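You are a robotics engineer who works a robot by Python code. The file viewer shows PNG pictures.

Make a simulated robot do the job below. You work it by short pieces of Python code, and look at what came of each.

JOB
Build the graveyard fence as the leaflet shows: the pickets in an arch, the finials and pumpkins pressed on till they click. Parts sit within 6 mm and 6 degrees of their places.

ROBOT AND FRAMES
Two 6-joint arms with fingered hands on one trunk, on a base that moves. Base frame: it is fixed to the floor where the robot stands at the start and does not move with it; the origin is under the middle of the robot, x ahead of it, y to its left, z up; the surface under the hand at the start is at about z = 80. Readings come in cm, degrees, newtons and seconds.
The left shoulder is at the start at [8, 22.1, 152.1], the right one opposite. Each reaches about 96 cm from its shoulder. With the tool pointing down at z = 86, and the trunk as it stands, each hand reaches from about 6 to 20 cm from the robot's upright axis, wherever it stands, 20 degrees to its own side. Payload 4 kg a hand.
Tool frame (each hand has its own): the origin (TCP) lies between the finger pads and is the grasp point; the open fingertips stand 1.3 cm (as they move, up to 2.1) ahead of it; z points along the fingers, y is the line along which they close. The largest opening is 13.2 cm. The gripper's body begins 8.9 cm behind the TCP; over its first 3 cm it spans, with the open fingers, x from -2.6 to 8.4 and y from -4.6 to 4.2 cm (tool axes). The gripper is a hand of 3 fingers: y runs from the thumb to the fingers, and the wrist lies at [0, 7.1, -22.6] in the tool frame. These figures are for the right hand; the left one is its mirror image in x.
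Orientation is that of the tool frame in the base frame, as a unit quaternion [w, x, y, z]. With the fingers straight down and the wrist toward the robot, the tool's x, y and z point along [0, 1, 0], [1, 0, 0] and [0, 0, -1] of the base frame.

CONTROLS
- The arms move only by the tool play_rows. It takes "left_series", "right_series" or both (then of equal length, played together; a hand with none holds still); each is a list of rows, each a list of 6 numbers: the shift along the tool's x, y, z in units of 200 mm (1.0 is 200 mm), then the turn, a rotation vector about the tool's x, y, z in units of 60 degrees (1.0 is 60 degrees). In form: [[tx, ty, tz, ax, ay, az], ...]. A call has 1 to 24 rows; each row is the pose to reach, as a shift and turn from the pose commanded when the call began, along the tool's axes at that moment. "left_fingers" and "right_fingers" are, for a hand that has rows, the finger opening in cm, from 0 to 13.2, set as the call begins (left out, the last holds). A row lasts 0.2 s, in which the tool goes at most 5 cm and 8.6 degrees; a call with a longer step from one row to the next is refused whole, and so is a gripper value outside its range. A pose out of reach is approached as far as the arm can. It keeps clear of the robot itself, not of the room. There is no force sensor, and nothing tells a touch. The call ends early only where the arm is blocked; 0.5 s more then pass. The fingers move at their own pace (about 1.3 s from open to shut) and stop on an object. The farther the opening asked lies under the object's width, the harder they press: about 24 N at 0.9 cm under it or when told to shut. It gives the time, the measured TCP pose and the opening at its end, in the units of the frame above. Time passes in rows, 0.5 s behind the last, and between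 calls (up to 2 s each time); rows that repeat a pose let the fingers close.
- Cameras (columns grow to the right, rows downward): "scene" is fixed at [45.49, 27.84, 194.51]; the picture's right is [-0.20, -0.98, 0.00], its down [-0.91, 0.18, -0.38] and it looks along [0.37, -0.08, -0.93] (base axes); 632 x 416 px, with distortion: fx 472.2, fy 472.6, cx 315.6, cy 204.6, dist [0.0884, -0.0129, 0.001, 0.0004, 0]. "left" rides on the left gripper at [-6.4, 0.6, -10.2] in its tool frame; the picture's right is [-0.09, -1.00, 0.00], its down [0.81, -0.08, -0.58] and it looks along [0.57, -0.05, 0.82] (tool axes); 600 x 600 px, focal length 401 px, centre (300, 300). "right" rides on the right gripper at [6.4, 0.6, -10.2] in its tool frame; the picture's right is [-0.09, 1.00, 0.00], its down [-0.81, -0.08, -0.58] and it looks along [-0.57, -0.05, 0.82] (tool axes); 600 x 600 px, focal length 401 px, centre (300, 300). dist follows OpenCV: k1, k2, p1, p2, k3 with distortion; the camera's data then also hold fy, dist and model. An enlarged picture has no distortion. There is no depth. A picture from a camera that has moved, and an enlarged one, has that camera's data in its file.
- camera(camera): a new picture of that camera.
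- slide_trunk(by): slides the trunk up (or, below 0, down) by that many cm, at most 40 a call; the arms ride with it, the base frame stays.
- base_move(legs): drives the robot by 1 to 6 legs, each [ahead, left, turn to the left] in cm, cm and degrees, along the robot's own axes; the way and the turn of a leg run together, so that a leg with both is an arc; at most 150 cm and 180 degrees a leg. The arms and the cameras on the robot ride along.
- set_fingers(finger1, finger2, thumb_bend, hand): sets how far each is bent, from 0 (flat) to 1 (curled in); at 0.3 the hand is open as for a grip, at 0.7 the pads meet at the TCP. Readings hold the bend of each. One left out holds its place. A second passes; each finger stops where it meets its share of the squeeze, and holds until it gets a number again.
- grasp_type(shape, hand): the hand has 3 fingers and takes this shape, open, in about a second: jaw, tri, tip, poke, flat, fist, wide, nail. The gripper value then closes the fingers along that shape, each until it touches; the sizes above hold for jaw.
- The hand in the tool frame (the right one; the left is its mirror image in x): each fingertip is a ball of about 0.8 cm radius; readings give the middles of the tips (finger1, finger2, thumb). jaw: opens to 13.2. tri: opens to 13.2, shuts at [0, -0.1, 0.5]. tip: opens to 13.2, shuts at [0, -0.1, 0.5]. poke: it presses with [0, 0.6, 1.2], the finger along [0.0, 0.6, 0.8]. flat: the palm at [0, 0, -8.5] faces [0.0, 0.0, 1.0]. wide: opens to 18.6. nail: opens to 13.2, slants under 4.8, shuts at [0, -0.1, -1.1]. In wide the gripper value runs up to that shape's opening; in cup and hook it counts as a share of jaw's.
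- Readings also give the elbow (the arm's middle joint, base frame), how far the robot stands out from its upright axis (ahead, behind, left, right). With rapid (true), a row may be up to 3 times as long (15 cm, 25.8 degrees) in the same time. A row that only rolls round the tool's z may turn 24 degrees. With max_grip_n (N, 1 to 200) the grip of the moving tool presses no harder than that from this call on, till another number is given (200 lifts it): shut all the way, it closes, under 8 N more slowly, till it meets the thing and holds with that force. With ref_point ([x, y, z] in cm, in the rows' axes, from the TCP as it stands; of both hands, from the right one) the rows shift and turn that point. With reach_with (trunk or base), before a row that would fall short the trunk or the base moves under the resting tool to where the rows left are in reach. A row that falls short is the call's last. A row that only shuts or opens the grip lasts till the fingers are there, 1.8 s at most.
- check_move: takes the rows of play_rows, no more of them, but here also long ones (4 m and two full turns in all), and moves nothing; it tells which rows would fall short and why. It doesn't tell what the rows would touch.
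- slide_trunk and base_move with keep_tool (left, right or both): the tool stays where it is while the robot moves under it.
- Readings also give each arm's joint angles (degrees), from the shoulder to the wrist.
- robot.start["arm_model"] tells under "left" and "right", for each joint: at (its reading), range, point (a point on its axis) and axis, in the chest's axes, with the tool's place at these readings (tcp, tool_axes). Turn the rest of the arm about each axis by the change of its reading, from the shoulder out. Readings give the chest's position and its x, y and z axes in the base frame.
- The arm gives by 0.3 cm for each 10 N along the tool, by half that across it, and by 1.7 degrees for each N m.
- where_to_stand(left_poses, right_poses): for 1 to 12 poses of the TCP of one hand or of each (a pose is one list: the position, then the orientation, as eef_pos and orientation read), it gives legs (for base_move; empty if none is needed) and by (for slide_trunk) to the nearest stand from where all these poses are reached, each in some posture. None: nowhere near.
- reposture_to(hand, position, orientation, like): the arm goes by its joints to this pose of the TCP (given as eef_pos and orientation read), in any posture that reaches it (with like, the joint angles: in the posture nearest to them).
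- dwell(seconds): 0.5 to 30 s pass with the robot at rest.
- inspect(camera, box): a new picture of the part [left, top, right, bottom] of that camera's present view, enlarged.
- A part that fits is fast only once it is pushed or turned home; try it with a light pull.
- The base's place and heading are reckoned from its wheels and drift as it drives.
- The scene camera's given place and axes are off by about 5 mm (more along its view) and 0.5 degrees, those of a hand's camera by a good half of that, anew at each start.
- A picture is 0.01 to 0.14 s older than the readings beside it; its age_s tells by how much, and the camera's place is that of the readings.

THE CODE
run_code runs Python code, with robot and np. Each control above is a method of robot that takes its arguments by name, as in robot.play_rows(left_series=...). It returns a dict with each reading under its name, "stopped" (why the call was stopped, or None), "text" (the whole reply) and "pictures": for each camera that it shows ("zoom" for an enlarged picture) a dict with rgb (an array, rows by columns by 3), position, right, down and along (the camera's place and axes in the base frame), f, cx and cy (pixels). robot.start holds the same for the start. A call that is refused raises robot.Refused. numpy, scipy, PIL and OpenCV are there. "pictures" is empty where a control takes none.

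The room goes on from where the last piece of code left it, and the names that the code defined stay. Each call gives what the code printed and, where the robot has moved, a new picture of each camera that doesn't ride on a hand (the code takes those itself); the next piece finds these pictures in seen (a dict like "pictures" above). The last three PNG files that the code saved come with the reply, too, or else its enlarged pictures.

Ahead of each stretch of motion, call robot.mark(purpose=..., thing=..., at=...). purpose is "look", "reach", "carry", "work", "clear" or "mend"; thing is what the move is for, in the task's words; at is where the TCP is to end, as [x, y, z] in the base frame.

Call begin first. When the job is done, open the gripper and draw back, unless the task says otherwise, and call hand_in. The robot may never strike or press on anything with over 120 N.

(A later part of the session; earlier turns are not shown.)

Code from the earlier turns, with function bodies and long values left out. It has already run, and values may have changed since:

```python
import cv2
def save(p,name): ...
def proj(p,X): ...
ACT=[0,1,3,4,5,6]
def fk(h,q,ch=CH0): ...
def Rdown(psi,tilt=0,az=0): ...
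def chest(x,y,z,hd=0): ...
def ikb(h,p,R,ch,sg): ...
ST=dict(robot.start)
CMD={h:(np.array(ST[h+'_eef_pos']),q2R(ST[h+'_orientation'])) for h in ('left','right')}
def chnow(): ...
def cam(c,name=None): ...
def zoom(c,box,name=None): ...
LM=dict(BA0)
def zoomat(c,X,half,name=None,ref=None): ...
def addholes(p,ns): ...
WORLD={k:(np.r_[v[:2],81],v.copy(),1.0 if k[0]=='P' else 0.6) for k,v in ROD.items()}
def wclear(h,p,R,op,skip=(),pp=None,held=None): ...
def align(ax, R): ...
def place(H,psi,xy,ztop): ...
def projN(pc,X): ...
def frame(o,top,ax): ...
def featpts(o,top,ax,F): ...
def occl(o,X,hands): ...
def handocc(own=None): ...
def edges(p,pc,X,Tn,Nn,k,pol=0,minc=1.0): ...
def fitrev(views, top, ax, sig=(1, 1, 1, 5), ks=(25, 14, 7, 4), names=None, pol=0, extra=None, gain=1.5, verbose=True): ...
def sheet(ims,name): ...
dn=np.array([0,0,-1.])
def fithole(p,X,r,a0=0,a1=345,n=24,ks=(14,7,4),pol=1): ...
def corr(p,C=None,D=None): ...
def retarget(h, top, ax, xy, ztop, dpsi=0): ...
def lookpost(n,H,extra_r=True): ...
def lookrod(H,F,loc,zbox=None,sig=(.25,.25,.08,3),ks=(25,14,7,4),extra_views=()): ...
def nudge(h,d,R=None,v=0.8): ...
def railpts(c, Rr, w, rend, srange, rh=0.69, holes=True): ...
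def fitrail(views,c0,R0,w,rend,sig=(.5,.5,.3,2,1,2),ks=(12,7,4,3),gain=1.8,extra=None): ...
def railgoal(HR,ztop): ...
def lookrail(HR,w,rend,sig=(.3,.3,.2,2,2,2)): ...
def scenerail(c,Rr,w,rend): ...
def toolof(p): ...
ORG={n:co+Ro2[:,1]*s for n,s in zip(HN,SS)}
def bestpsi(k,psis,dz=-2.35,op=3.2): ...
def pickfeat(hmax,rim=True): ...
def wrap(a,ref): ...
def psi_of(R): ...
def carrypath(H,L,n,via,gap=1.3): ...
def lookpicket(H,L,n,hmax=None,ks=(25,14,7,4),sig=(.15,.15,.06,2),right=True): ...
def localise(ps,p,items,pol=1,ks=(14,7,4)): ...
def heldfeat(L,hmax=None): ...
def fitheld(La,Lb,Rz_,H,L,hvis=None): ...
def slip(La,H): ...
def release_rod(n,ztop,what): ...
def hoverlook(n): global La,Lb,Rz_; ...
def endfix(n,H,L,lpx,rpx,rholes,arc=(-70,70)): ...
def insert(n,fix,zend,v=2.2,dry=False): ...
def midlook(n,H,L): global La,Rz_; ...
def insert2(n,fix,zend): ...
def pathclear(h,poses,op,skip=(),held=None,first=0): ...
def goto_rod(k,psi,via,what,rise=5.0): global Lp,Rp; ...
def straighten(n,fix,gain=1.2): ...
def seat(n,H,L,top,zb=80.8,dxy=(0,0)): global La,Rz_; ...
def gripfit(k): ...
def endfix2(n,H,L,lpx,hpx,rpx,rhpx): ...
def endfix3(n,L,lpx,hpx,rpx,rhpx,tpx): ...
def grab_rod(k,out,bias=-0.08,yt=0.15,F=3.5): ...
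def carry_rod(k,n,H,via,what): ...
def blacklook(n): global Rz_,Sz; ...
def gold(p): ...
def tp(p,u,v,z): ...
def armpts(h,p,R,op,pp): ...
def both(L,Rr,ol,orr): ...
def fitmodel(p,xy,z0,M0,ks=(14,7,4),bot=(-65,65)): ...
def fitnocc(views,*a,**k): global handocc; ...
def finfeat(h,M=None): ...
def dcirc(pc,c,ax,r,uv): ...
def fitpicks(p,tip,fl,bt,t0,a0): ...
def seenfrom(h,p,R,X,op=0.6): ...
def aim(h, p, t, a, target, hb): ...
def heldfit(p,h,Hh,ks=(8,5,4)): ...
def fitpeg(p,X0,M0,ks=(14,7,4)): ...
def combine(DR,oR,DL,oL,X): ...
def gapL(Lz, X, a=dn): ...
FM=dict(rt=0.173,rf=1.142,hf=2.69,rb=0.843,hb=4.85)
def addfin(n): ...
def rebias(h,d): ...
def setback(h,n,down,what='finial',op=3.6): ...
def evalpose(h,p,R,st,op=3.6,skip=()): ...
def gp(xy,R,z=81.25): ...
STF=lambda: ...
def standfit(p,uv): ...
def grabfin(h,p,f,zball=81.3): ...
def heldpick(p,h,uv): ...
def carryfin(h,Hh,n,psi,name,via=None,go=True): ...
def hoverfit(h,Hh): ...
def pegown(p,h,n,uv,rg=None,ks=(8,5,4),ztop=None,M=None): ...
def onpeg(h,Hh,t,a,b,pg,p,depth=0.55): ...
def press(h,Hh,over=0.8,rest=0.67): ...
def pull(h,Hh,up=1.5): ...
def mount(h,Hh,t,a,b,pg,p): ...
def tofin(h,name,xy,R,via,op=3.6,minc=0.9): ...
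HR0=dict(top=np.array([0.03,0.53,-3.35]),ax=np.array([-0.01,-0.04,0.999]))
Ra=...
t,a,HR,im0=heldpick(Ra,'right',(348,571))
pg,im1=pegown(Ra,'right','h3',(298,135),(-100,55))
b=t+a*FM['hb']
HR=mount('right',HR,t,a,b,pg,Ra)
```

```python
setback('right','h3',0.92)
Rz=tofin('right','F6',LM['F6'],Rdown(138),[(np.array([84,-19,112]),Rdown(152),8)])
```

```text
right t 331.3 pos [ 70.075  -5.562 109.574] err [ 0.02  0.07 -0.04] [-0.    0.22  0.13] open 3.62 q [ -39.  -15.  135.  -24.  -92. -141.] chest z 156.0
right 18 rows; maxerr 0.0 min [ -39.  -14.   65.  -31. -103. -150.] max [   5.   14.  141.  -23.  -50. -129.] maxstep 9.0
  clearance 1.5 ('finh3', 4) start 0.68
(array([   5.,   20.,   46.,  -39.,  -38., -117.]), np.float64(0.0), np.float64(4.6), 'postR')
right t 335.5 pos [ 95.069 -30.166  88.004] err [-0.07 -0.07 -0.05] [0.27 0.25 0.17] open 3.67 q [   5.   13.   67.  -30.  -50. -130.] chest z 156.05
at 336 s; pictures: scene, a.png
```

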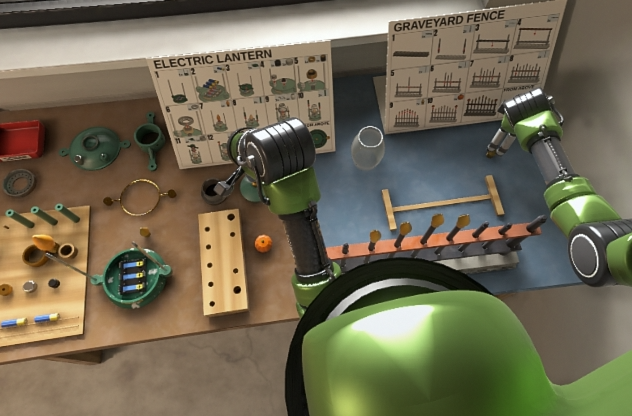

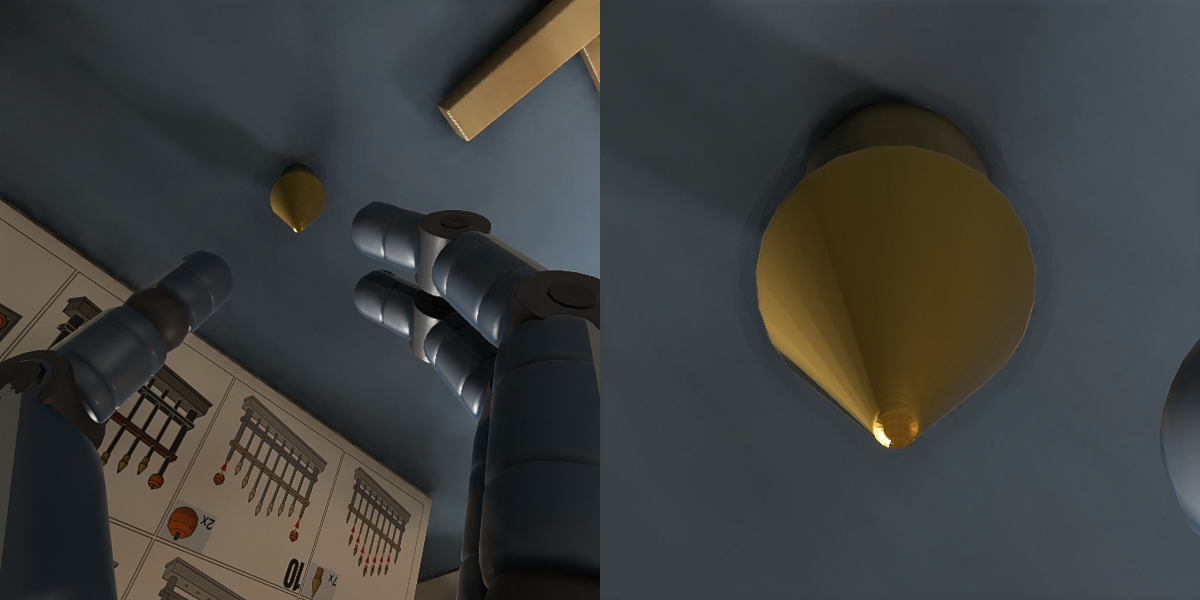

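```python
f,im=standfit(Rz,(295,426))
Ra=grabfin('right',Rz,f,81.3); ft=np.array(ST['right_fingertips']); ims=[im,Ra['rgb']]
if 0.8<ft[0,1]<1.7 and 0.8<ft[1,1]<1.7 and -1.5<ft[2,1]<-0.85:
    if carryfin('right',HR0,'h2',172,'F6',via=[(np.array([90,-26,101]),Rdown(150),10)]):
        Ra=zoom('right',[200,170,400,370]); ims.append(Ra['rgb'])
sheet(ims,'a.png')
```

```text
fit [(81, 0.7)] shift [-0.    0.01 -0.01  0.   -0.  ]
finial tip [ 94.89 -30.03  84.94]
move [-0.01 -0.14 -6.23]
right t 337.1 pos [ 95.12  -30.185  81.904] err [-0.01  0.05  0.08] [0.37 0.29 0.17] open 3.67 q [   5.   18.   48.  -37.  -39. -119.] chest z 156.05
right t 339.0 pos [ 95.1   -30.186  81.904] err [-0.03  0.05  0.08] [0.37 0.29 0.17] open 1.0 q [   5.   18.   48.  -37.  -39. -119.] chest z 156.05
[[1.19, 1.42, 0.52], [-1.23, 1.13, 0.58], [-0.09, -1.17, 0.27]]
right 17 rows; maxerr 0.0 min [ -32.  -20.   48.  -38.  -91. -154.] max [   5.   19.  140.  -18.  -40. -119.] maxstep 12.0
  clearance 1.45 ('pkh2', 16) start 4.7
right t 343.1 pos [ 69.85  -11.003 110.344] err [0.12 0.02 0.11] [-0.06  0.27  0.15] open 0.96 q [ -32.  -20.  140.  -23.  -89. -147.] chest z 156.12
[[1.23, 1.11, 0.47], [-1.26, 0.89, 0.46], [-0.04, -1.1, 0.32]]
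at 343 s; pictures: scene, a.png
```

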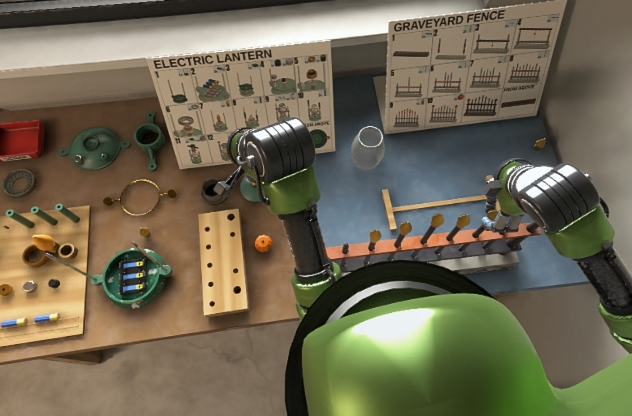

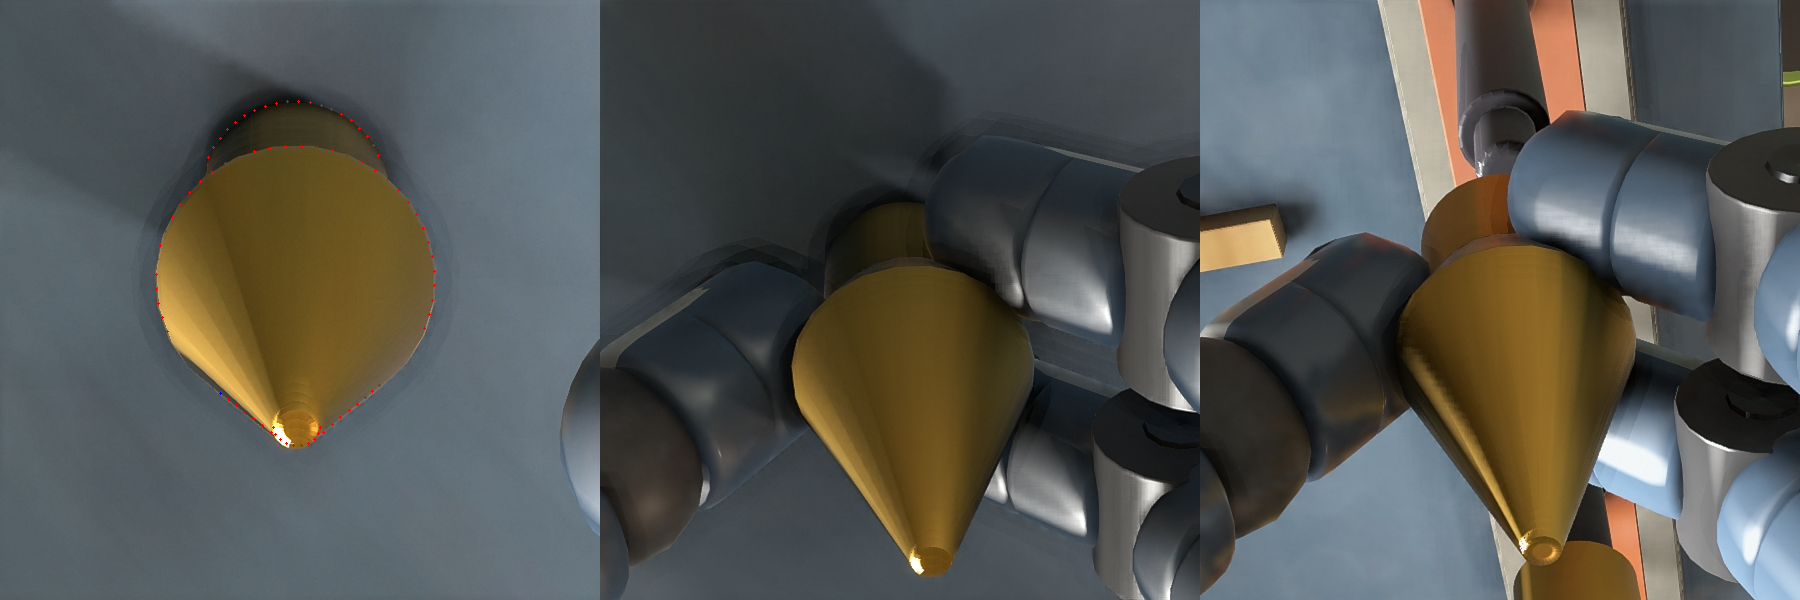

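```python
t,a,HR,im0=heldpick(Ra,'right',(342,550))
pg,im1=pegown(Ra,'right','h2',(304,132),(-100,55)); b=t+a*FM['hb']; print('peg',pg,'bottom',b,'D',b-pg,'T-CMD',toolof(Ra)[0]-CMD['right'][0])
sheet([im0,im1],'a.png')
```

```text
fit [(70, 0.24)] shift [-0.02 -0.14  0.12  0.74 -1.64]
held top [ 0.06  0.53 -3.37] ax [-0.008 -0.069  0.998] bottom [0.02 0.2  1.47] world ax [ 0.026 -0.005 -1.   ]
fit [(36, 0.58)] shift [-0.01  0.06 -0.01  0.17 -0.01]
peg [ 69.33  -11.105 107.142] bottom [ 69.549 -11.064 108.734] D [0.219 0.041 1.592] T-CMD [ 0.075 -0.041 -0.038]
at 343 s; pictures: a.png
```

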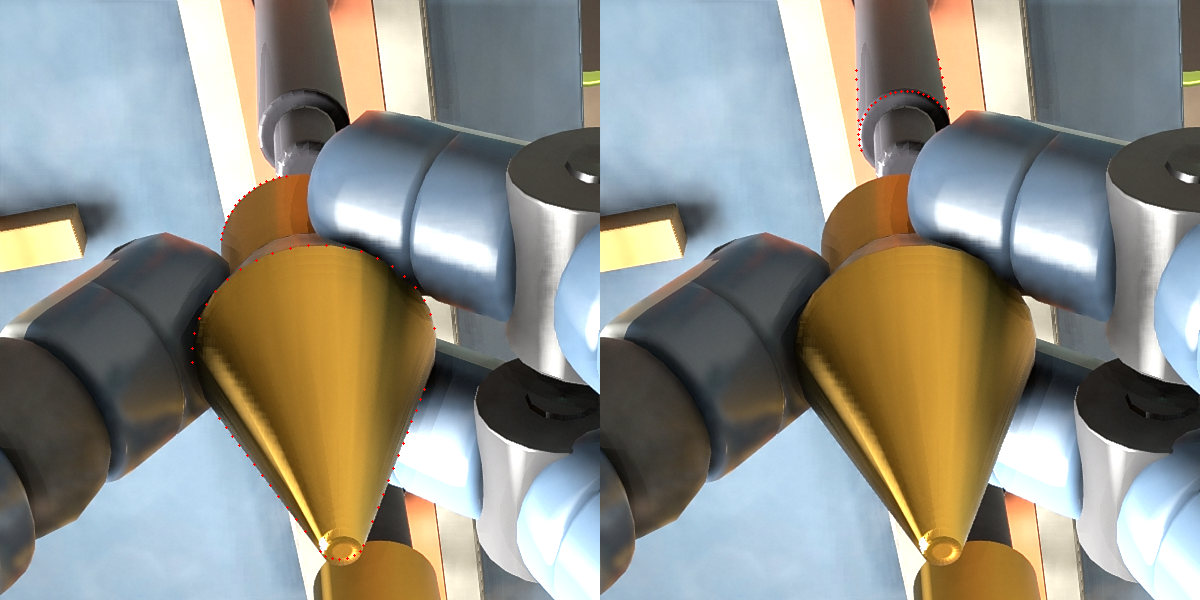

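```python
HR=mount('right',HR,t,a,b,pg,Ra)
```

```text
right t 344.5 pos [ 69.69  -11.083 108.124] err [ 0.14 -0.01  0.04] [-0.05 -0.16  0.15] open 0.96 q [ -31.  -21.  137.  -22.  -86. -146.] chest z 156.12
fit [(67, 0.24)] shift [ 0.    0.01  0.   -0.08  0.19]
held top [ 0.05  0.53 -3.37] ax [-0.005 -0.068  0.998] bottom [0.03 0.2  1.47] world ax [ 0.003 -0.003 -1.   ]
slip [ 0.01  0.   -0.  ]
right t 345.8 pos [ 69.59  -10.974 107.104] err [0.04 0.1  0.49] [ 0.02 -0.25  0.14] open 1.06 q [ -31.  -22.  136.  -22.  -84. -145.] chest z 156.1
fit [(68, 0.26)] shift [-0.01 -0.07 -0.06  0.7  -0.44]
held top [ 0.12  0.65 -3.56] ax [-0.014 -0.079  0.997] bottom [0.05 0.27 1.27] world ax [ 0.018  0.004 -1.   ]
pressed: bottom [ 69.3  -11.02 105.89]
right t 347.1 pos [ 69.599 -10.864 108.204] err [0.05 0.21 0.09] [ 0.04 -0.09  0.3 ] open 0.89 q [ -31.  -21.  137.  -22.  -86. -146.] chest z 156.13
fit [(66, 0.29)] shift [ 0.13 -0.01 -0.08 -0.89 -0.26]
held top [ 0.11  0.51 -3.39] ax [-0.017 -0.063  0.998] bottom [0.03 0.21 1.45] world ax [-0.001  0.009 -1.   ]
pulled: bottom [ 69.18 -10.97 106.7 ]
at 347 s; pictures: scene, a.png
```

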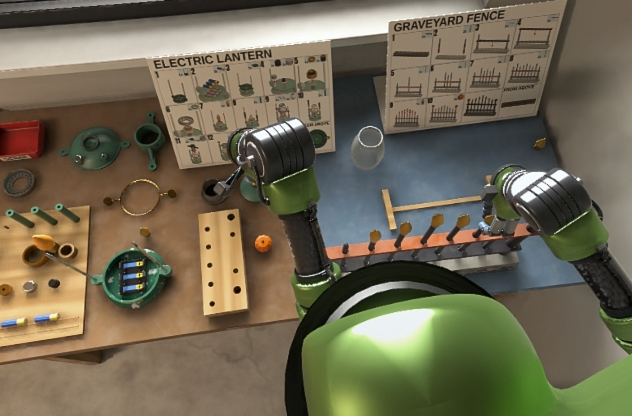

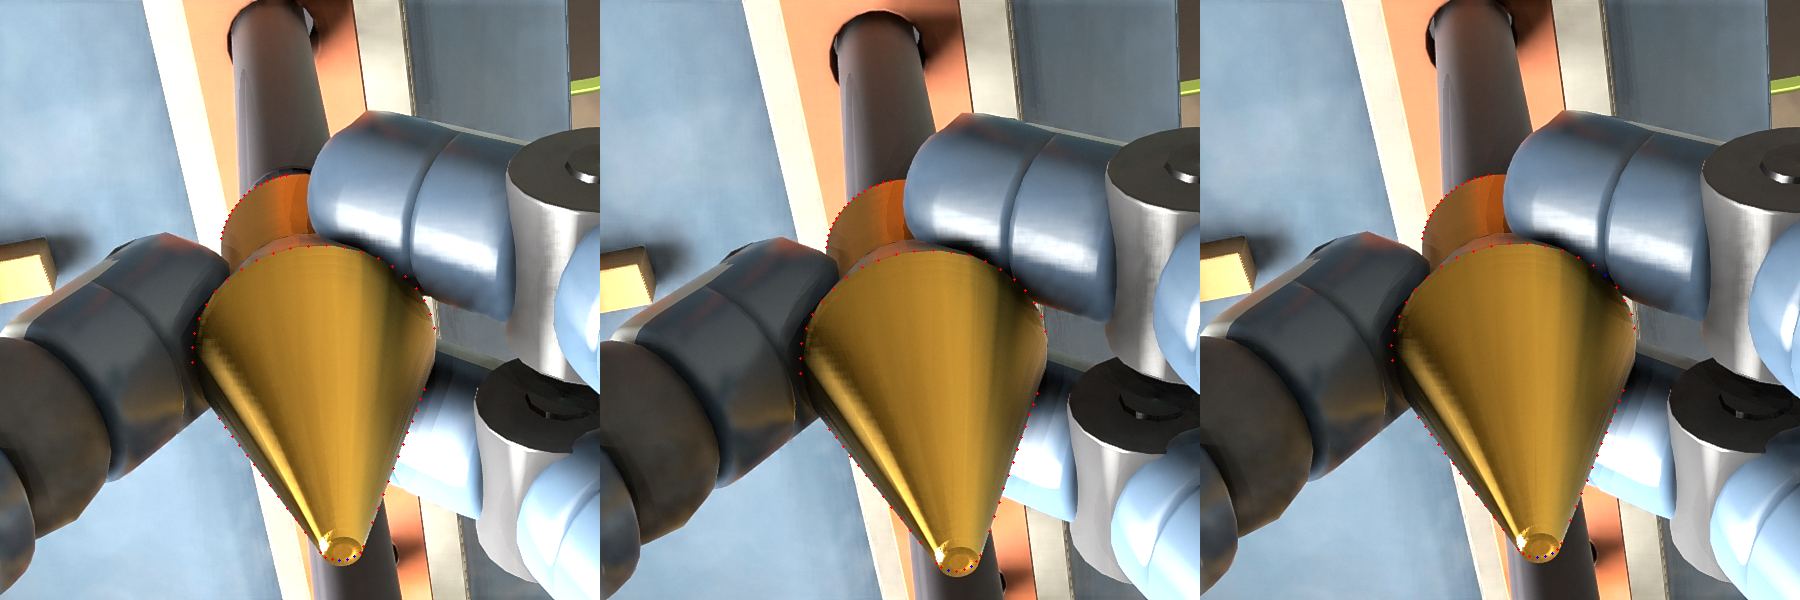

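```python
setback('right','h2',0.9)
st=(chnow()[0][0]-0.63,chnow()[0][1],chnow()[0][2])
for psi in (115,122,130,140):
    for tl_ in (5,8):
        R=Rdown(psi,tl_,-80); print(psi,tl_,evalpose('right',gp(LM['F7'],R,81.4),R,st,op=3.3,skip=('F7',)))
Sz=zoom('scene',[480,60,632,160]); im=Sz['rgb'].copy()
for x_ in np.arange(80,125,2.):
    for z_,col in ((80.1,(255,0,0)),(95,(0,255,0))):
        u=proj(corr(Sz),[x_,-41.3-0.08*x_,z_]); cv2.circle(im,(int(u[0]),int(u[1])),1,col,-1)
S2=cam('scene'); im2=np.clip(S2['rgb']*1.6,0,255).astype(np.uint8)
for x_ in np.arange(40,140,2.):
    u=proj(corr(S2),[x_,-41.3-0.08*x_,0]); cv2.circle(im2,(int(u[0]),int(u[1])),1,(255,0,0),-1)
sheet([im,im2],'a.png')
```

```text
right t 349.3 pos [ 69.62  -11.024 107.254] err [0.07 0.05 0.04] [-0.05 -0.16  0.31] open 3.82 q [ -31.  -22.  136.  -22.  -85. -145.] chest z 156.13
115 5 (array([ 16.,  31.,  26., -58., -40., -90.]), np.float64(0.0), np.float64(0.7), 'wall')
115 8 (array([ 14.,  30.,  25., -63., -41., -86.]), np.float64(0.0), np.float64(1.0), 'wall')
122 5 (array([  16.,   28.,   31.,  -55.,  -36., -100.]), np.float64(0.0), np.float64(1.1), 'wall')
122 8 (array([ 15.,  28.,  31., -60., -38., -95.]), np.float64(0.0), np.float64(1.3), 'wall')
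130 5 (array([  17.,   26.,   34.,  -50.,  -32., -111.]), np.float64(0.0), np.float64(0.8), 'wall')
130 8 (array([  16.,   25.,   34.,  -56.,  -33., -106.]), np.float64(0.0), np.float64(1.4), 'wall')
140 5 (array([  18.,   24.,   38.,  -41.,  -26., -128.]), np.float64(0.0), np.float64(0.0), 'wall')
140 8 (array([  17.,   23.,   38.,  -49.,  -27., -121.]), np.float64(0.0), np.float64(0.6), 'wall')
at 349 s; pictures: scene, a.png
```

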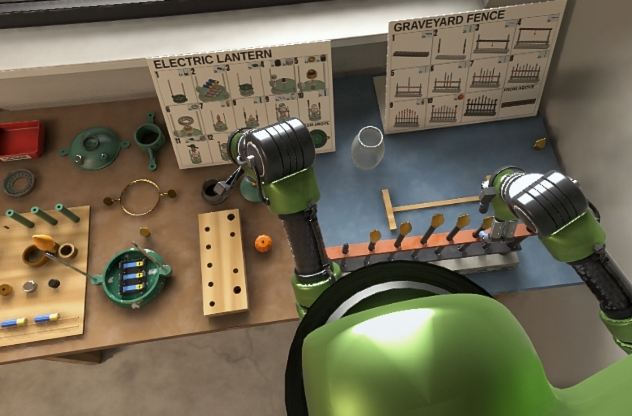

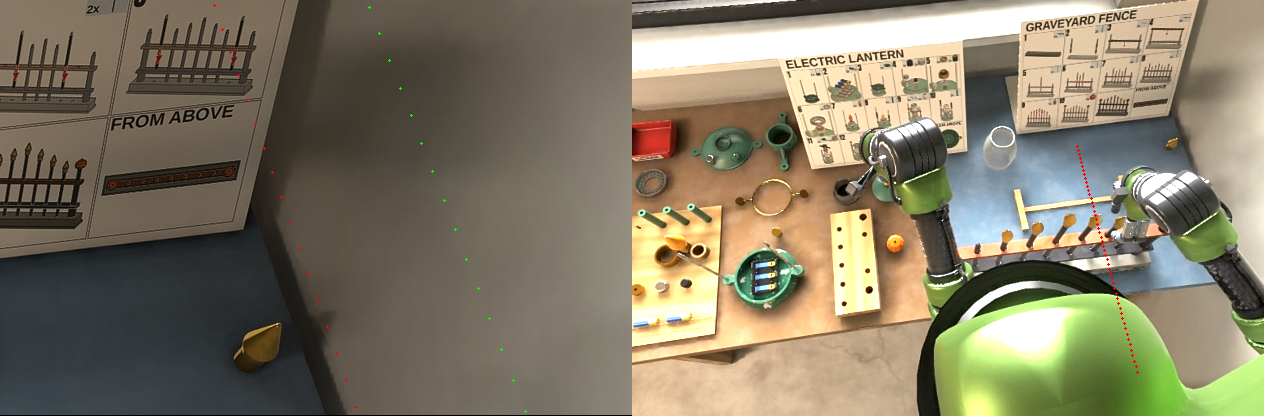

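```python
RF7=Rdown(126,7,-80)
Rz=tofin('right','F7',LM['F7'],RF7,[(np.array([82,-26,110]),Rdown(145),8)],op=3.4)
```

```text
right 19 rows; maxerr 0.0 min [ -30.  -21.   57.  -42.  -96. -153.] max [  16.   18.  143.  -20.  -46. -121.] maxstep 10.0
  clearance 1.46 ('wall', 15) start 0.71
(array([  16.,   27.,   32.,  -57.,  -35., -101.]), np.float64(0.0), np.float64(1.5), 'wall')
right t 354.0 pos [ 94.769 -42.987  87.944] err [ 0.01 -0.02 -0.13] [-0.12  0.14  0.22] open 3.39 q [  16.   17.   60.  -41.  -46. -122.] chest z 156.08
at 354 s; pictures: scene, a.png
```

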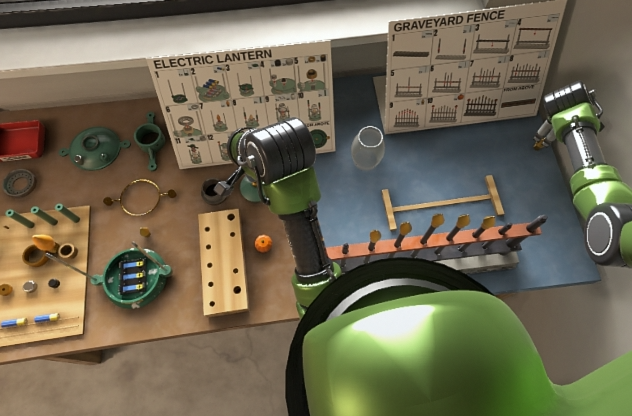

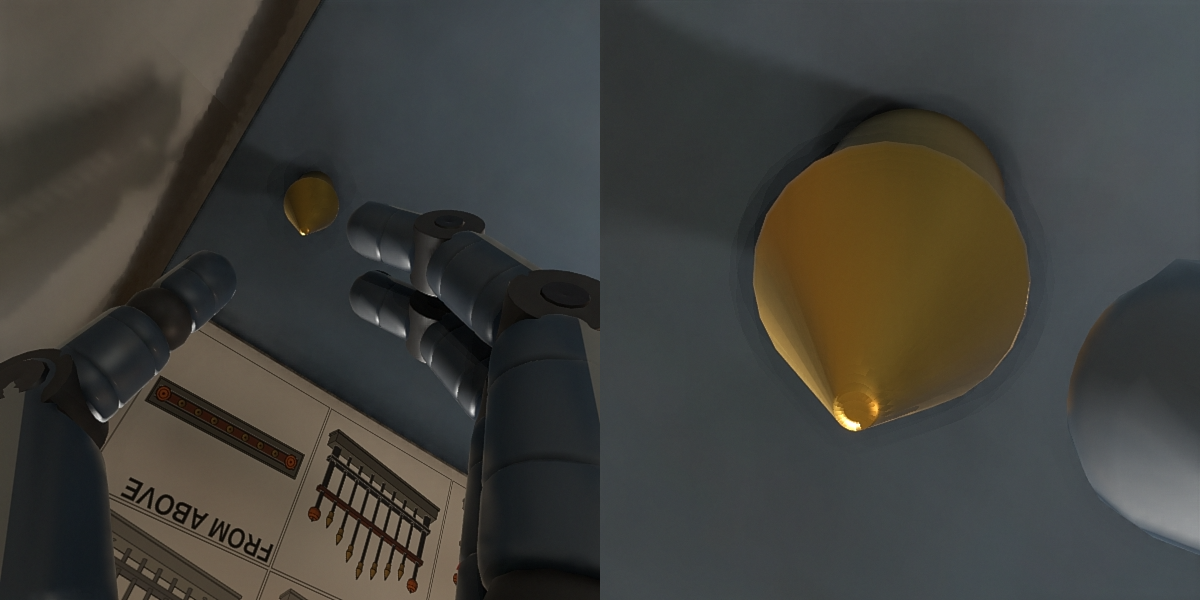

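```python
f,im=standfit(Rz,(256,410))
Ra=grabfin('right',Rz,f,81.38); sheet([im,Ra['rgb']],'a.png')
```

```text
fit [(82, 0.42)] shift [-0.02 -0.01  0.06  0.   -0.  ]
finial tip [ 94.53 -42.97  85.01]
move [-0.02 -0.24 -6.13]
right t 355.6 pos [ 94.849 -43.007  81.814] err [ 0.11  0.2  -0.13] [-0.12  0.14  0.22] open 3.39 q [  16.   25.   36.  -55.  -35. -105.] chest z 156.08
right t 357.2 pos [ 94.839 -43.027  81.824] err [ 0.1   0.18 -0.12] [-0.12  0.14  0.22] open 0.89 q [  16.   25.   36.  -54.  -36. -105.] chest z 156.08
[[1.29, 1.19, 0.44], [-1.22, 1.24, 0.48], [0.03, -1.19, 0.37]]
at 357 s; pictures: scene, a.png
```

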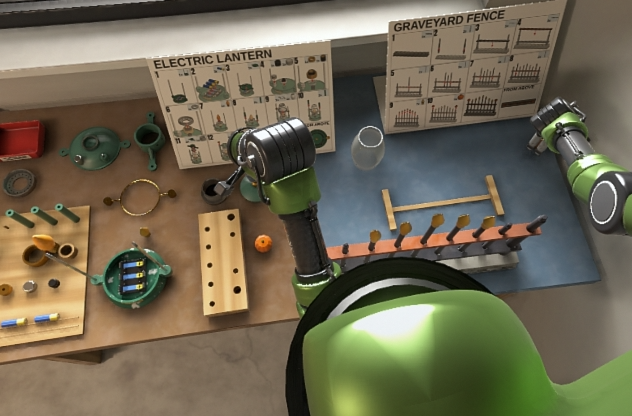

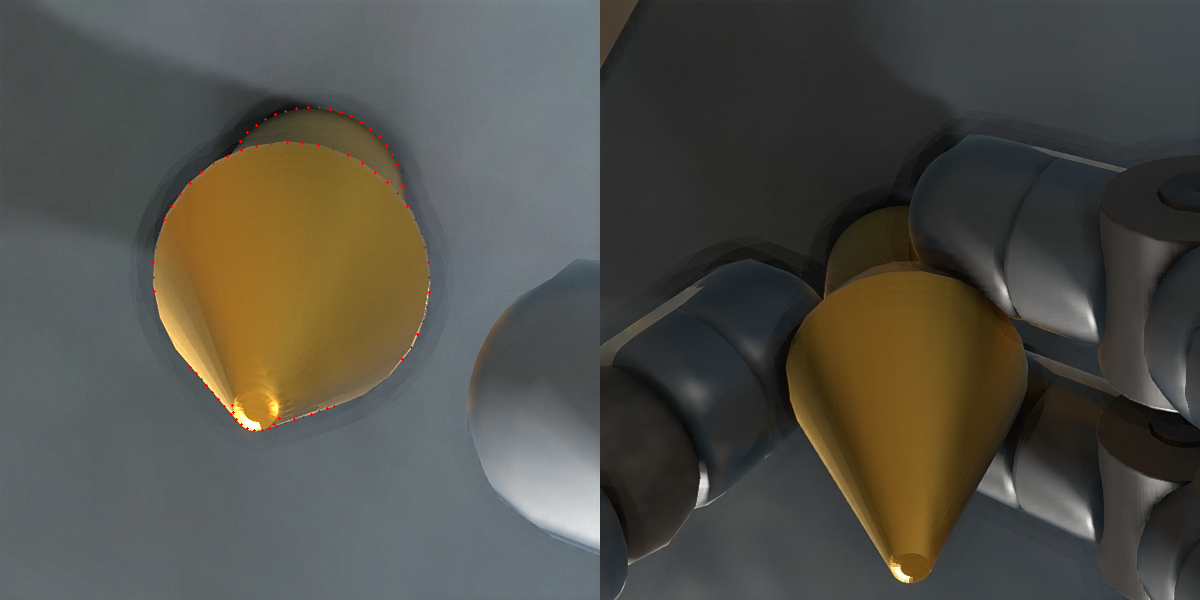

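```python
HR0=dict(top=np.array([0.06,0.48,-3.4]),ax=np.array([-0.01,-0.04,0.999]))
if carryfin('right',HR0,'h1',168,'F7',via=[(np.array([90,-35,97]),Rdown(135,3,-80),8)]):
    Ra=zoom('right',[200,170,400,370]); save(Ra,'a.png')
```

```text
right 18 rows; maxerr 0.0 min [ -20.  -26.   37.  -54.  -84. -156.] max [  16.   25.  139.  -17.  -36. -105.] maxstep 12.0
  clearance 1.41 ('wall', 2) start 1.38
right t 361.3 pos [ 69.365 -16.385 107.734] err [0.06 0.11 0.05] [-0.08  0.02 -0.16] open 0.84 q [ -20.  -26.  139.  -20.  -80. -150.] chest z 155.92
[[1.2, 1.09, 0.49], [-1.19, 1.08, 0.53], [-0.03, -1.11, 0.25]]
at 361 s; pictures: scene, a.png
```

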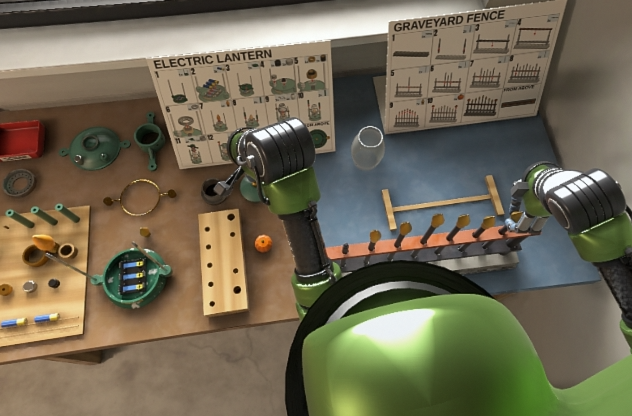

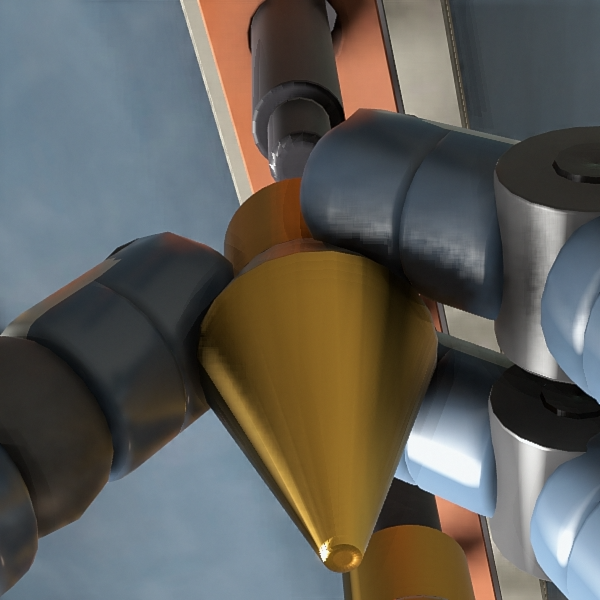

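```python
t,a,HR,im0=heldpick(Ra,'right',(342,555))
pg,im1=pegown(Ra,'right','h1',(297,123),(-100,65)); b=t+a*FM['hb']; print('peg',pg,'bottom',b,'D',b-pg,'T-CMD',toolof(Ra)[0]-CMD['right'][0])
sheet([im0,im1],'a.png')
```

```text
fit [(68, 0.27)] shift [-0.03 -0.11  0.12  0.68 -1.88]
held top [-0.02  0.53 -3.37] ax [ 0.001 -0.064  0.998] bottom [-0.01  0.22  1.47] world ax [ 0.021 -0.015 -1.   ]
fit [(36, 1.01)] shift [-0.02  0.08 -0.01  0.06 -0.02]
peg [ 68.75  -16.546 104.639] bottom [ 68.914 -16.347 106.211] D [0.164 0.199 1.572] T-CMD [-0.115  0.09  -0.013]
at 361 s; pictures: a.png
```

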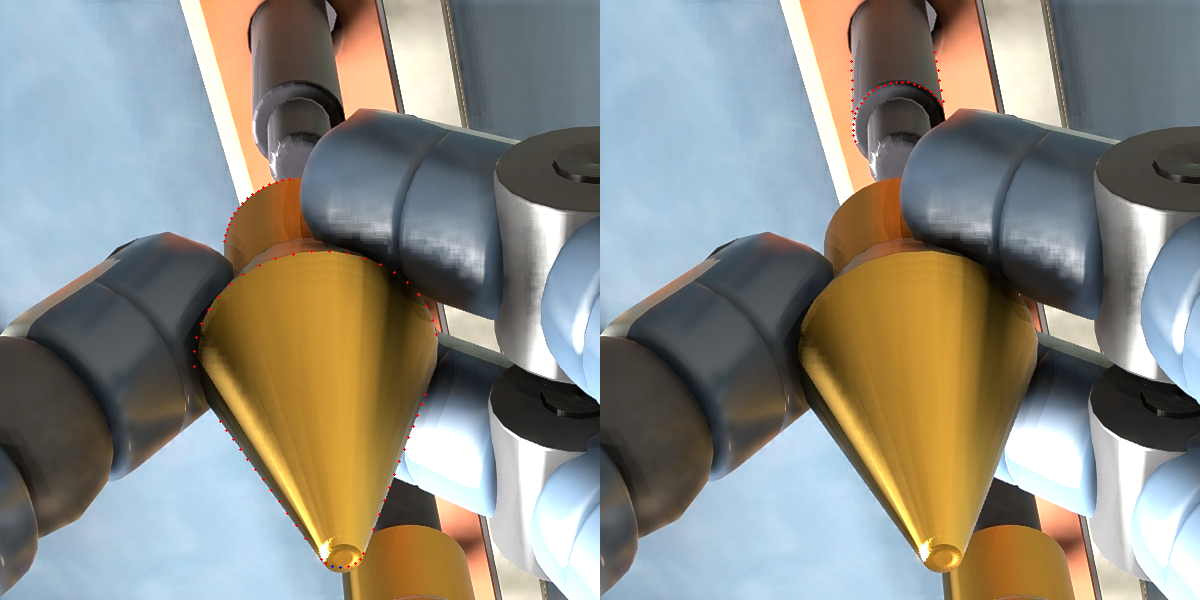

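```python
Rb=zoomat('right',pg-[0,0,1.8],40)
F=[('rim',.6,1.22,-100,70,30),('side',.6,1.5,4.0,14)]
for z0 in (104.65,):
    q,qa,im=fitnocc([(Rb,F)],pg,dn,sig=(.3,.3,.5,.5),ks=(10,6,4)); print(q,qa)
Sz=zoomat('scene',np.r_[ORG['h1'][:2],102],22)
sheet([im[0],Sz['rgb']],'a.png')
```

```text
fit [(56, 0.24)] shift [ 0.03  0.03 -0.12 -0.27 -0.05]
[ 68.778 -16.517 104.52 ] [-0.005  0.001 -1.   ]
at 361 s; pictures: a.png
```

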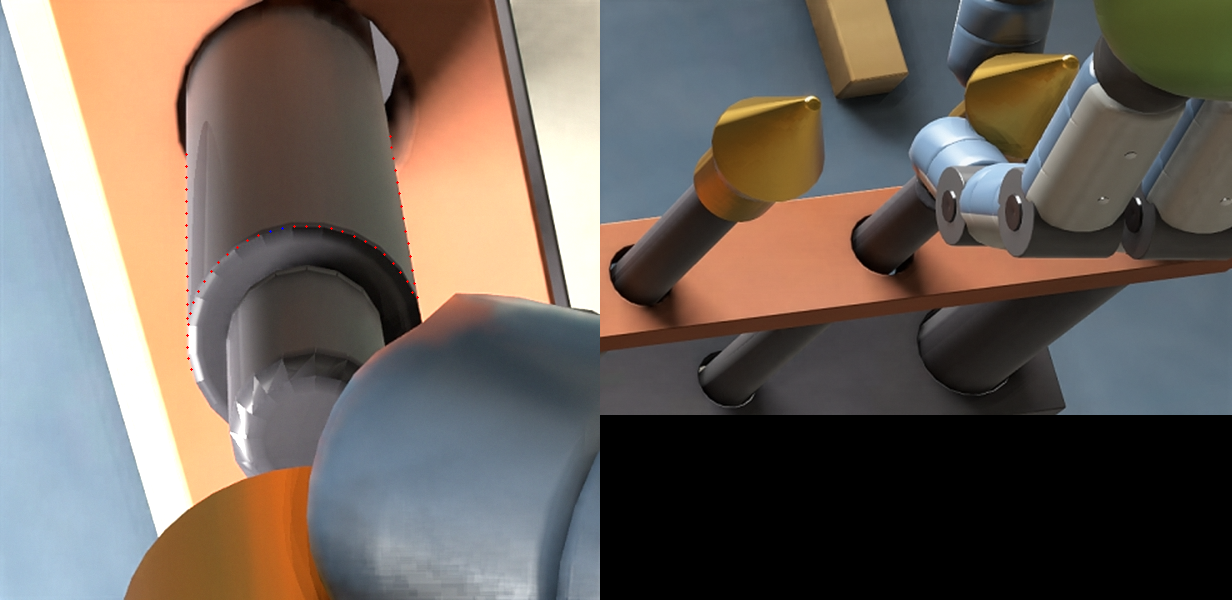

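```python
pg=np.array([68.765,-16.525,104.61])
HR=mount('right',HR,t,a,b,pg,Ra)
```

```text
right t 362.7 pos [ 69.206 -16.616 105.534] err [0.02 0.08 0.01] [-0.06  0.13 -0.18] open 0.92 q [ -18.  -27.  136.  -18.  -78. -151.] chest z 155.92
fit [(68, 0.33)] shift [ 0.04 -0.06  0.02 -0.53 -0.58]
held top [ 0.03  0.47 -3.4 ] ax [-0.007 -0.052  0.999] bottom [-0.01  0.22  1.44] world ax [-0.015  0.007 -1.   ]
slip [ 0.01  0.   -0.03]
right t 364.0 pos [ 69.246 -16.496 104.594] err [0.06 0.2  0.54] [-0.22  0.14 -0.08] open 0.91 q [ -18.  -27.  135.  -18.  -76. -150.] chest z 156.01
fit [(66, 0.29)] shift [-0.14 -0.03 -0.03  1.15 -0.13]
held top [ 0.09  0.72 -3.61] ax [-0.014 -0.072  0.997] bottom [0.02 0.38 1.22] world ax [ 0.007  0.009 -1.   ]
pressed: bottom [ 68.72 -16.45 103.4 ]
right t 365.3 pos [ 69.226 -16.536 105.664] err [0.04 0.16 0.11] [-0.06  0.13 -0.18] open 0.71 q [ -18.  -27.  136.  -18.  -78. -151.] chest z 156.08
fit [(67, 0.27)] shift [-0.02  0.01  0.02 -0.16  0.09]
held top [ 0.08  0.74 -3.53] ax [-0.011 -0.069  0.998] bottom [0.03 0.41 1.31] world ax [ 0.004  0.008 -1.   ]
pulled: bottom [ 68.73 -16.41 104.37]
at 365 s; pictures: scene, a.png
```

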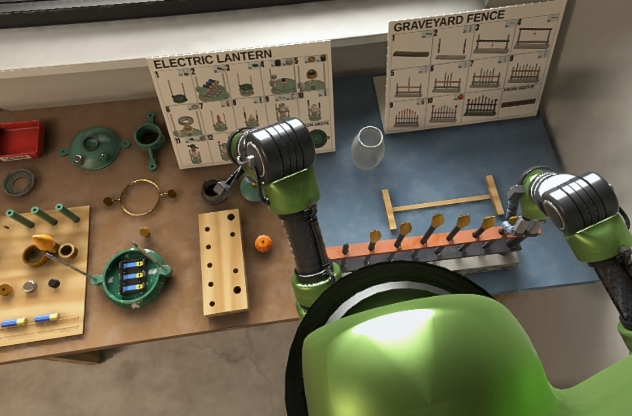

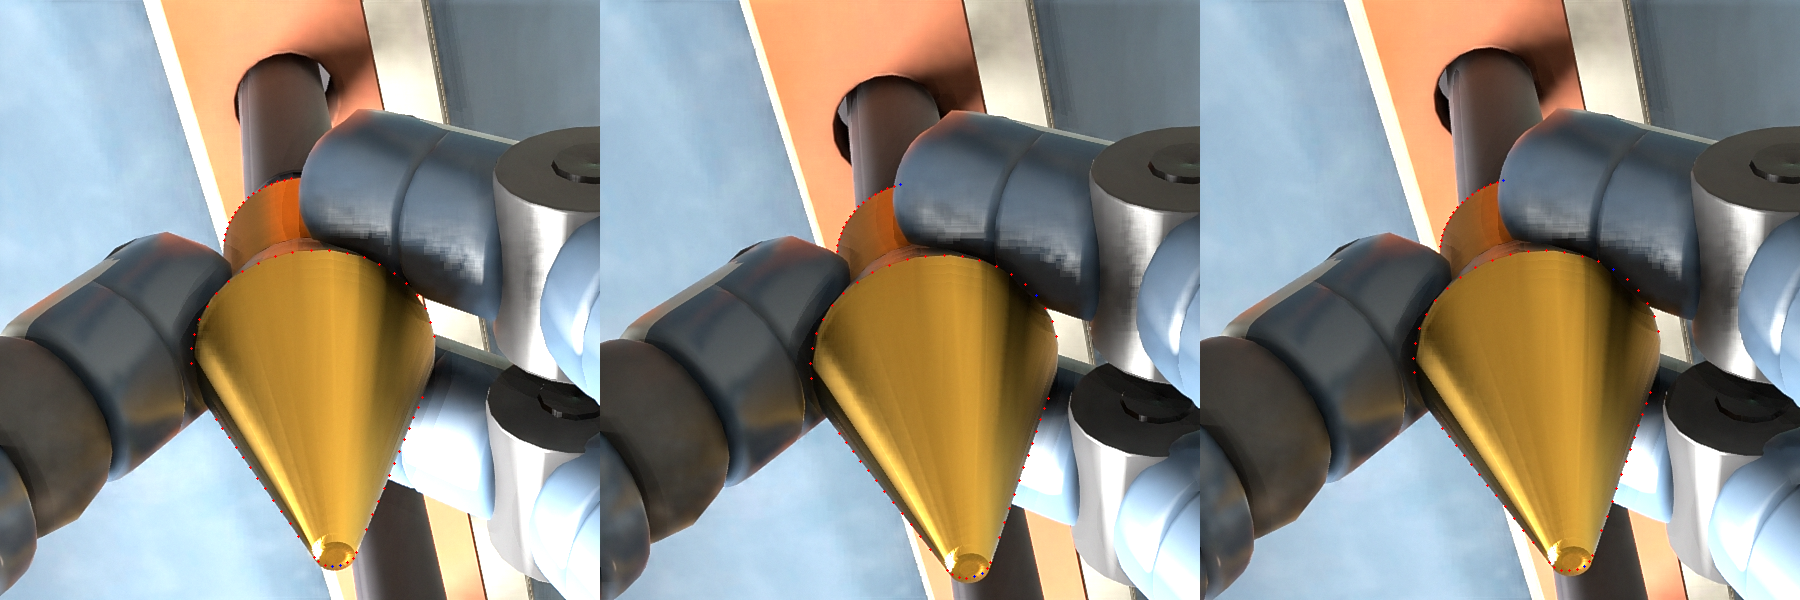

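```python
setback('right','h1',1.0)
WORLD['F2']=(np.array([90.9,62,81.]),np.array([90.9,62,84.]),1.1)
WORLD['lant']=(np.array([80.4,65.5,80.]),np.array([80.4,65.5,80.1]),7.5)
for st in ((36.2,0.5,148),(36.2,10,154),(36.2,13,156),(36.2,16,156)):
    print(st)
    for nm,p,R in (('F2',[90.9,62,81.7],Rdown(-100)),('F2',[90.9,62,81.7],Rdown(-110,4,30)),('h7',[71.3,16.5,106],Rdown(-178)),('pk1',[82.1,33.7,82],Rdown(-150)),('pk1',[82.1,33.7,82],Rdown(-165)),('pk2',[87.5,25.3,82],Rdown(-150)),('pk2',[87.5,25.3,82],Rdown(-170)),('hL',[71.7,22.5,110],Rdown(-175)),('hR',[68.5,-22.4,110],Rdown(165))):
        print('  L',nm,round(psi_of(R)),*evalpose('left',p,R,st,op=3.4 if nm in('F2','h7') else 5.5,skip=(nm,'pk'+nm)))
```

```text
right t 367.8 pos [ 69.296 -16.645 104.494] err [ 0.11  0.05 -0.06] [-0.06  0.13 -0.18] open 3.82 q [ -18.  -27.  135.  -18.  -76. -150.] chest z 156.08
(36.2, 0.5, 148)
  L F2 -100 [  36.   36.   33.  -39.  -45. -113.] 0.0 2.3 lant
  L F2 -110 [  37.   30.   44.  -33.  -39. -126.] 0.0 1.8 lant
  L h7 -178 [ -18.  -19.  146.  -12.  -88. -164.] 0.0 3.1 finh6
  L pk1 -150 [  13.   -8.   94.  -14.  -49. -158.] 0.0 1.5 rackE
  L pk1 -165 [  13.   -8.   95.   -7.  -46. -172.] 1.7 1.5 postL
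  L pk2 -150 [  -1.   -1.   87.  -25.  -53. -140.] 0.0 -4.2 postL
  L pk2 -170 [   2.   -2.   89.   -7.  -47. -170.] 0.0 -3.6 postL
  L hL -175 [  -4.  -12.  147.   -8.  -98. -172.] 2.0 3.5 postL
  L hR 165 [ -68.   21.  107.  -31. -100. -140.] 0.0 3.5 postR
(36.2, 10, 154)
  L F2 -100 [ 27.  31.  30. -46. -45. -98.] 0.0 2.3 lant
  L F2 -110 [  28.   24.   41.  -44.  -39. -108.] 0.0 1.8 rodA
  L h7 -178 [ -38.  -16.  132.  -25.  -84. -144.] 0.0 3.1 finh6
  L pk1 -150 [  -3.   -7.   83.  -30.  -45. -131.] 0.0 1.5 rackE
  L pk1 -165 [  -0.   -8.   84.  -16.  -38. -155.] 0.0 2.6 rackE
  L pk2 -150 [ -16.    4.   71.  -36.  -51. -117.] 0.0 -2.0 postL
  L pk2 -170 [ -12.    2.   74.  -22.  -40. -145.] 0.0 -0.9 postL
  L hL -175 [ -27.  -18.  141.  -20.  -87. -154.] 0.0 3.5 postL
  L hR 165 [ -72.   30.   81.  -33.  -87. -129.] 0.0 3.5 postR
(36.2, 13, 156)
  L F2 -100 [ 24.  32.  24. -51. -44. -90.] 0.0 2.3 lant
  L F2 -110 [  24.   24.   38.  -49.  -38. -100.] 0.0 1.6 rodA
  L h7 -178 [ -43.  -14.  127.  -27.  -83. -139.] 0.0 3.1 finh6
  L pk1 -150 [  -9.   -5.   78.  -35.  -45. -122.] 0.0 1.5 rackE
  L pk1 -165 [  -6.   -6.   79.  -23.  -37. -145.] 0.0 2.6 rackE
  L pk2 -150 [ -20.    7.   64.  -40.  -50. -110.] 0.0 -1.0 postL
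  L pk2 -170 [ -17.    4.   67.  -28.  -38. -136.] 0.0 0.0 postL
  L hL -175 [ -33.  -17.  136.  -23.  -86. -148.] 0.0 3.5 postL
  L hR 165 [ -73.   34.   71.  -33.  -82. -125.] 0.0 3.5 postR
(36.2, 16, 156)
  L F2 -100 [ 20.  27.  33. -48. -48. -91.] 0.0 2.3 lant
  L F2 -110 [ 21.  21.  43. -48. -42. -99.] 0.0 1.3 rodA
  L h7 -178 [ -48.  -11.  124.  -29.  -85. -136.] 0.0 3.1 finh6
  L pk1 -150 [ -14.   -4.   77.  -37.  -48. -117.] 0.0 1.5 rackE
  L pk1 -165 [ -11.   -6.   78.  -27.  -39. -138.] 0.0 2.6 rackE
  L pk2 -150 [ -24.    9.   61.  -41.  -52. -106.] 0.0 -0.5 postL
  L pk2 -170 [ -21.    6.   65.  -31.  -40. -130.] 0.0 0.5 postL
  L hL -175 [ -38.  -14.  134.  -26.  -89. -143.] 0.0 3.5 postL
  L hR 165 [ -73.   40.   61.  -34.  -80. -122.] 0.0 3.5 postR
at 368 s; pictures: scene
```

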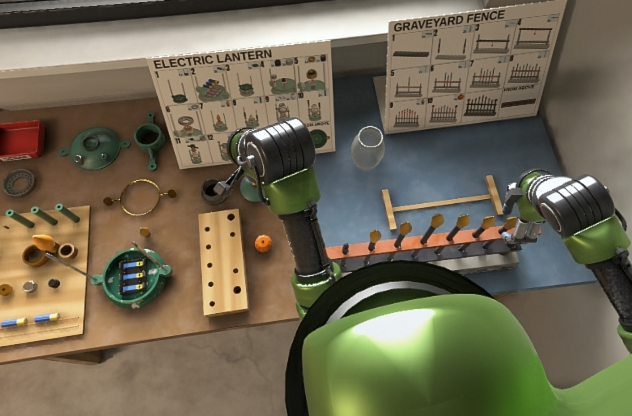

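```python
def evalone(h,p,R,st,keys,op=5.5):
    ch=chest(*st); q,e=ikb(h,p,R,ch,-1); pp=fk(h,q,ch)[2]
    return q[ACT].round(0),round(float(e),1),{k:round(float(wclear(h,np.array(p,float),R,op,[j for j in WORLD if j!=k],pp)[0]),1) for k in keys}
WORLD['lid']=(np.array([98.3,33.2,78.]),np.array([98.3,33.2,78.1]),5.9)
for st in ((36.2,10,155),(36.2,13,156)):
    print(st)
    for psi in (172,-175,-110,-90,-70,-55):
        print('  pk2',psi,*evalone('left',[87.5,25.3,82],Rdown(psi),st,('postL','finh7','finh6','pk1','lid')))
    for psi in (-180,-170,-160):
        print('  pk1',psi,*evalone('left',[82.1,33.75,82],Rdown(psi),st,('postL','rackE','pk2')))
```

```text
(36.2, 10, 155)
  pk2 172 [ -11.    2.   72.   -7.  -34. -172.] 0.8 {'postL': 0.1, 'finh7': 12.2, 'finh6': 10.8, 'pk1': 3.8, 'lid': 4.9}
  pk2 -175 [ -12.    2.   72.  -18.  -36. -153.] 0.0 {'postL': -0.3, 'finh7': 12.3, 'finh6': 10.4, 'pk1': 4.7, 'lid': 4.1}
  pk2 -110 [-18.  13.  58. -42. -74. -79.] 0.0 {'postL': -0.1, 'finh7': 15.7, 'finh6': 6.5, 'pk1': 5.2, 'lid': 4.2}
  pk2 -90 [-18.  17.  51. -38. -85. -63.] 0.0 {'postL': 1.3, 'finh7': 15.3, 'finh6': 6.8, 'pk1': 3.6, 'lid': 5.4}
  pk2 -70 [-16.  22.  44. -31. -92. -48.] 0.0 {'postL': 3.3, 'finh7': 14.0, 'finh6': 7.9, 'pk1': 2.6, 'lid': 6.5}
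  pk2 -55 [-15.  26.  38. -25. -96. -36.] 0.0 {'postL': 4.7, 'finh7': 13.2, 'finh6': 9.1, 'pk1': 2.4, 'lid': 6.5}
  pk1 -180 [  -1.   -8.   82.   -8.  -34. -172.] 1.6 {'postL': 4.6, 'rackE': 3.0, 'pk2': 5.6}
  pk1 -170 [   1.   -7.   82.  -10.  -35. -165.] 0.0 {'postL': 4.8, 'rackE': 3.0, 'pk2': 6.3}
  pk1 -160 [  -1.   -7.   81.  -22.  -39. -146.] 0.0 {'postL': 3.8, 'rackE': 2.2, 'pk2': 6.9}
(36.2, 13, 156)
  pk2 172 [ -14.    3.   68.   -7.  -32. -170.] 0.0 {'postL': 1.4, 'finh7': 12.2, 'finh6': 12.1, 'pk1': 3.8, 'lid': 4.9}
  pk2 -175 [ -16.    4.   68.  -23.  -36. -145.] 0.0 {'postL': 0.4, 'finh7': 12.3, 'finh6': 10.8, 'pk1': 4.7, 'lid': 4.1}
  pk2 -110 [-22.  16.  52. -42. -74. -74.] 0.0 {'postL': 0.7, 'finh7': 15.7, 'finh6': 7.2, 'pk1': 5.2, 'lid': 4.2}
  pk2 -90 [-21.  21.  44. -37. -84. -58.] 0.0 {'postL': 2.5, 'finh7': 15.3, 'finh6': 7.8, 'pk1': 3.6, 'lid': 5.4}
  pk2 -70 [-20.  27.  34. -30. -90. -42.] 0.0 {'postL': 4.8, 'finh7': 14.0, 'finh6': 9.0, 'pk1': 2.6, 'lid': 6.5}
  pk2 -55 [-18.  32.  25. -23. -91. -30.] 0.0 {'postL': 6.9, 'finh7': 13.2, 'finh6': 10.7, 'pk1': 2.4, 'lid': 6.5}
  pk1 -180 [  -3.   -7.   80.   -6.  -33. -172.] 0.4 {'postL': 6.0, 'rackE': 3.0, 'pk2': 5.6}
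  pk1 -170 [  -5.   -7.   79.  -17.  -35. -155.] 0.0 {'postL': 4.8, 'rackE': 3.0, 'pk2': 6.3}
  pk1 -160 [  -7.   -6.   79.  -27.  -39. -137.] 0.0 {'postL': 3.8, 'rackE': 2.2, 'pk2': 6.9}
at 368 s; pictures: none, as the robot has not moved
```

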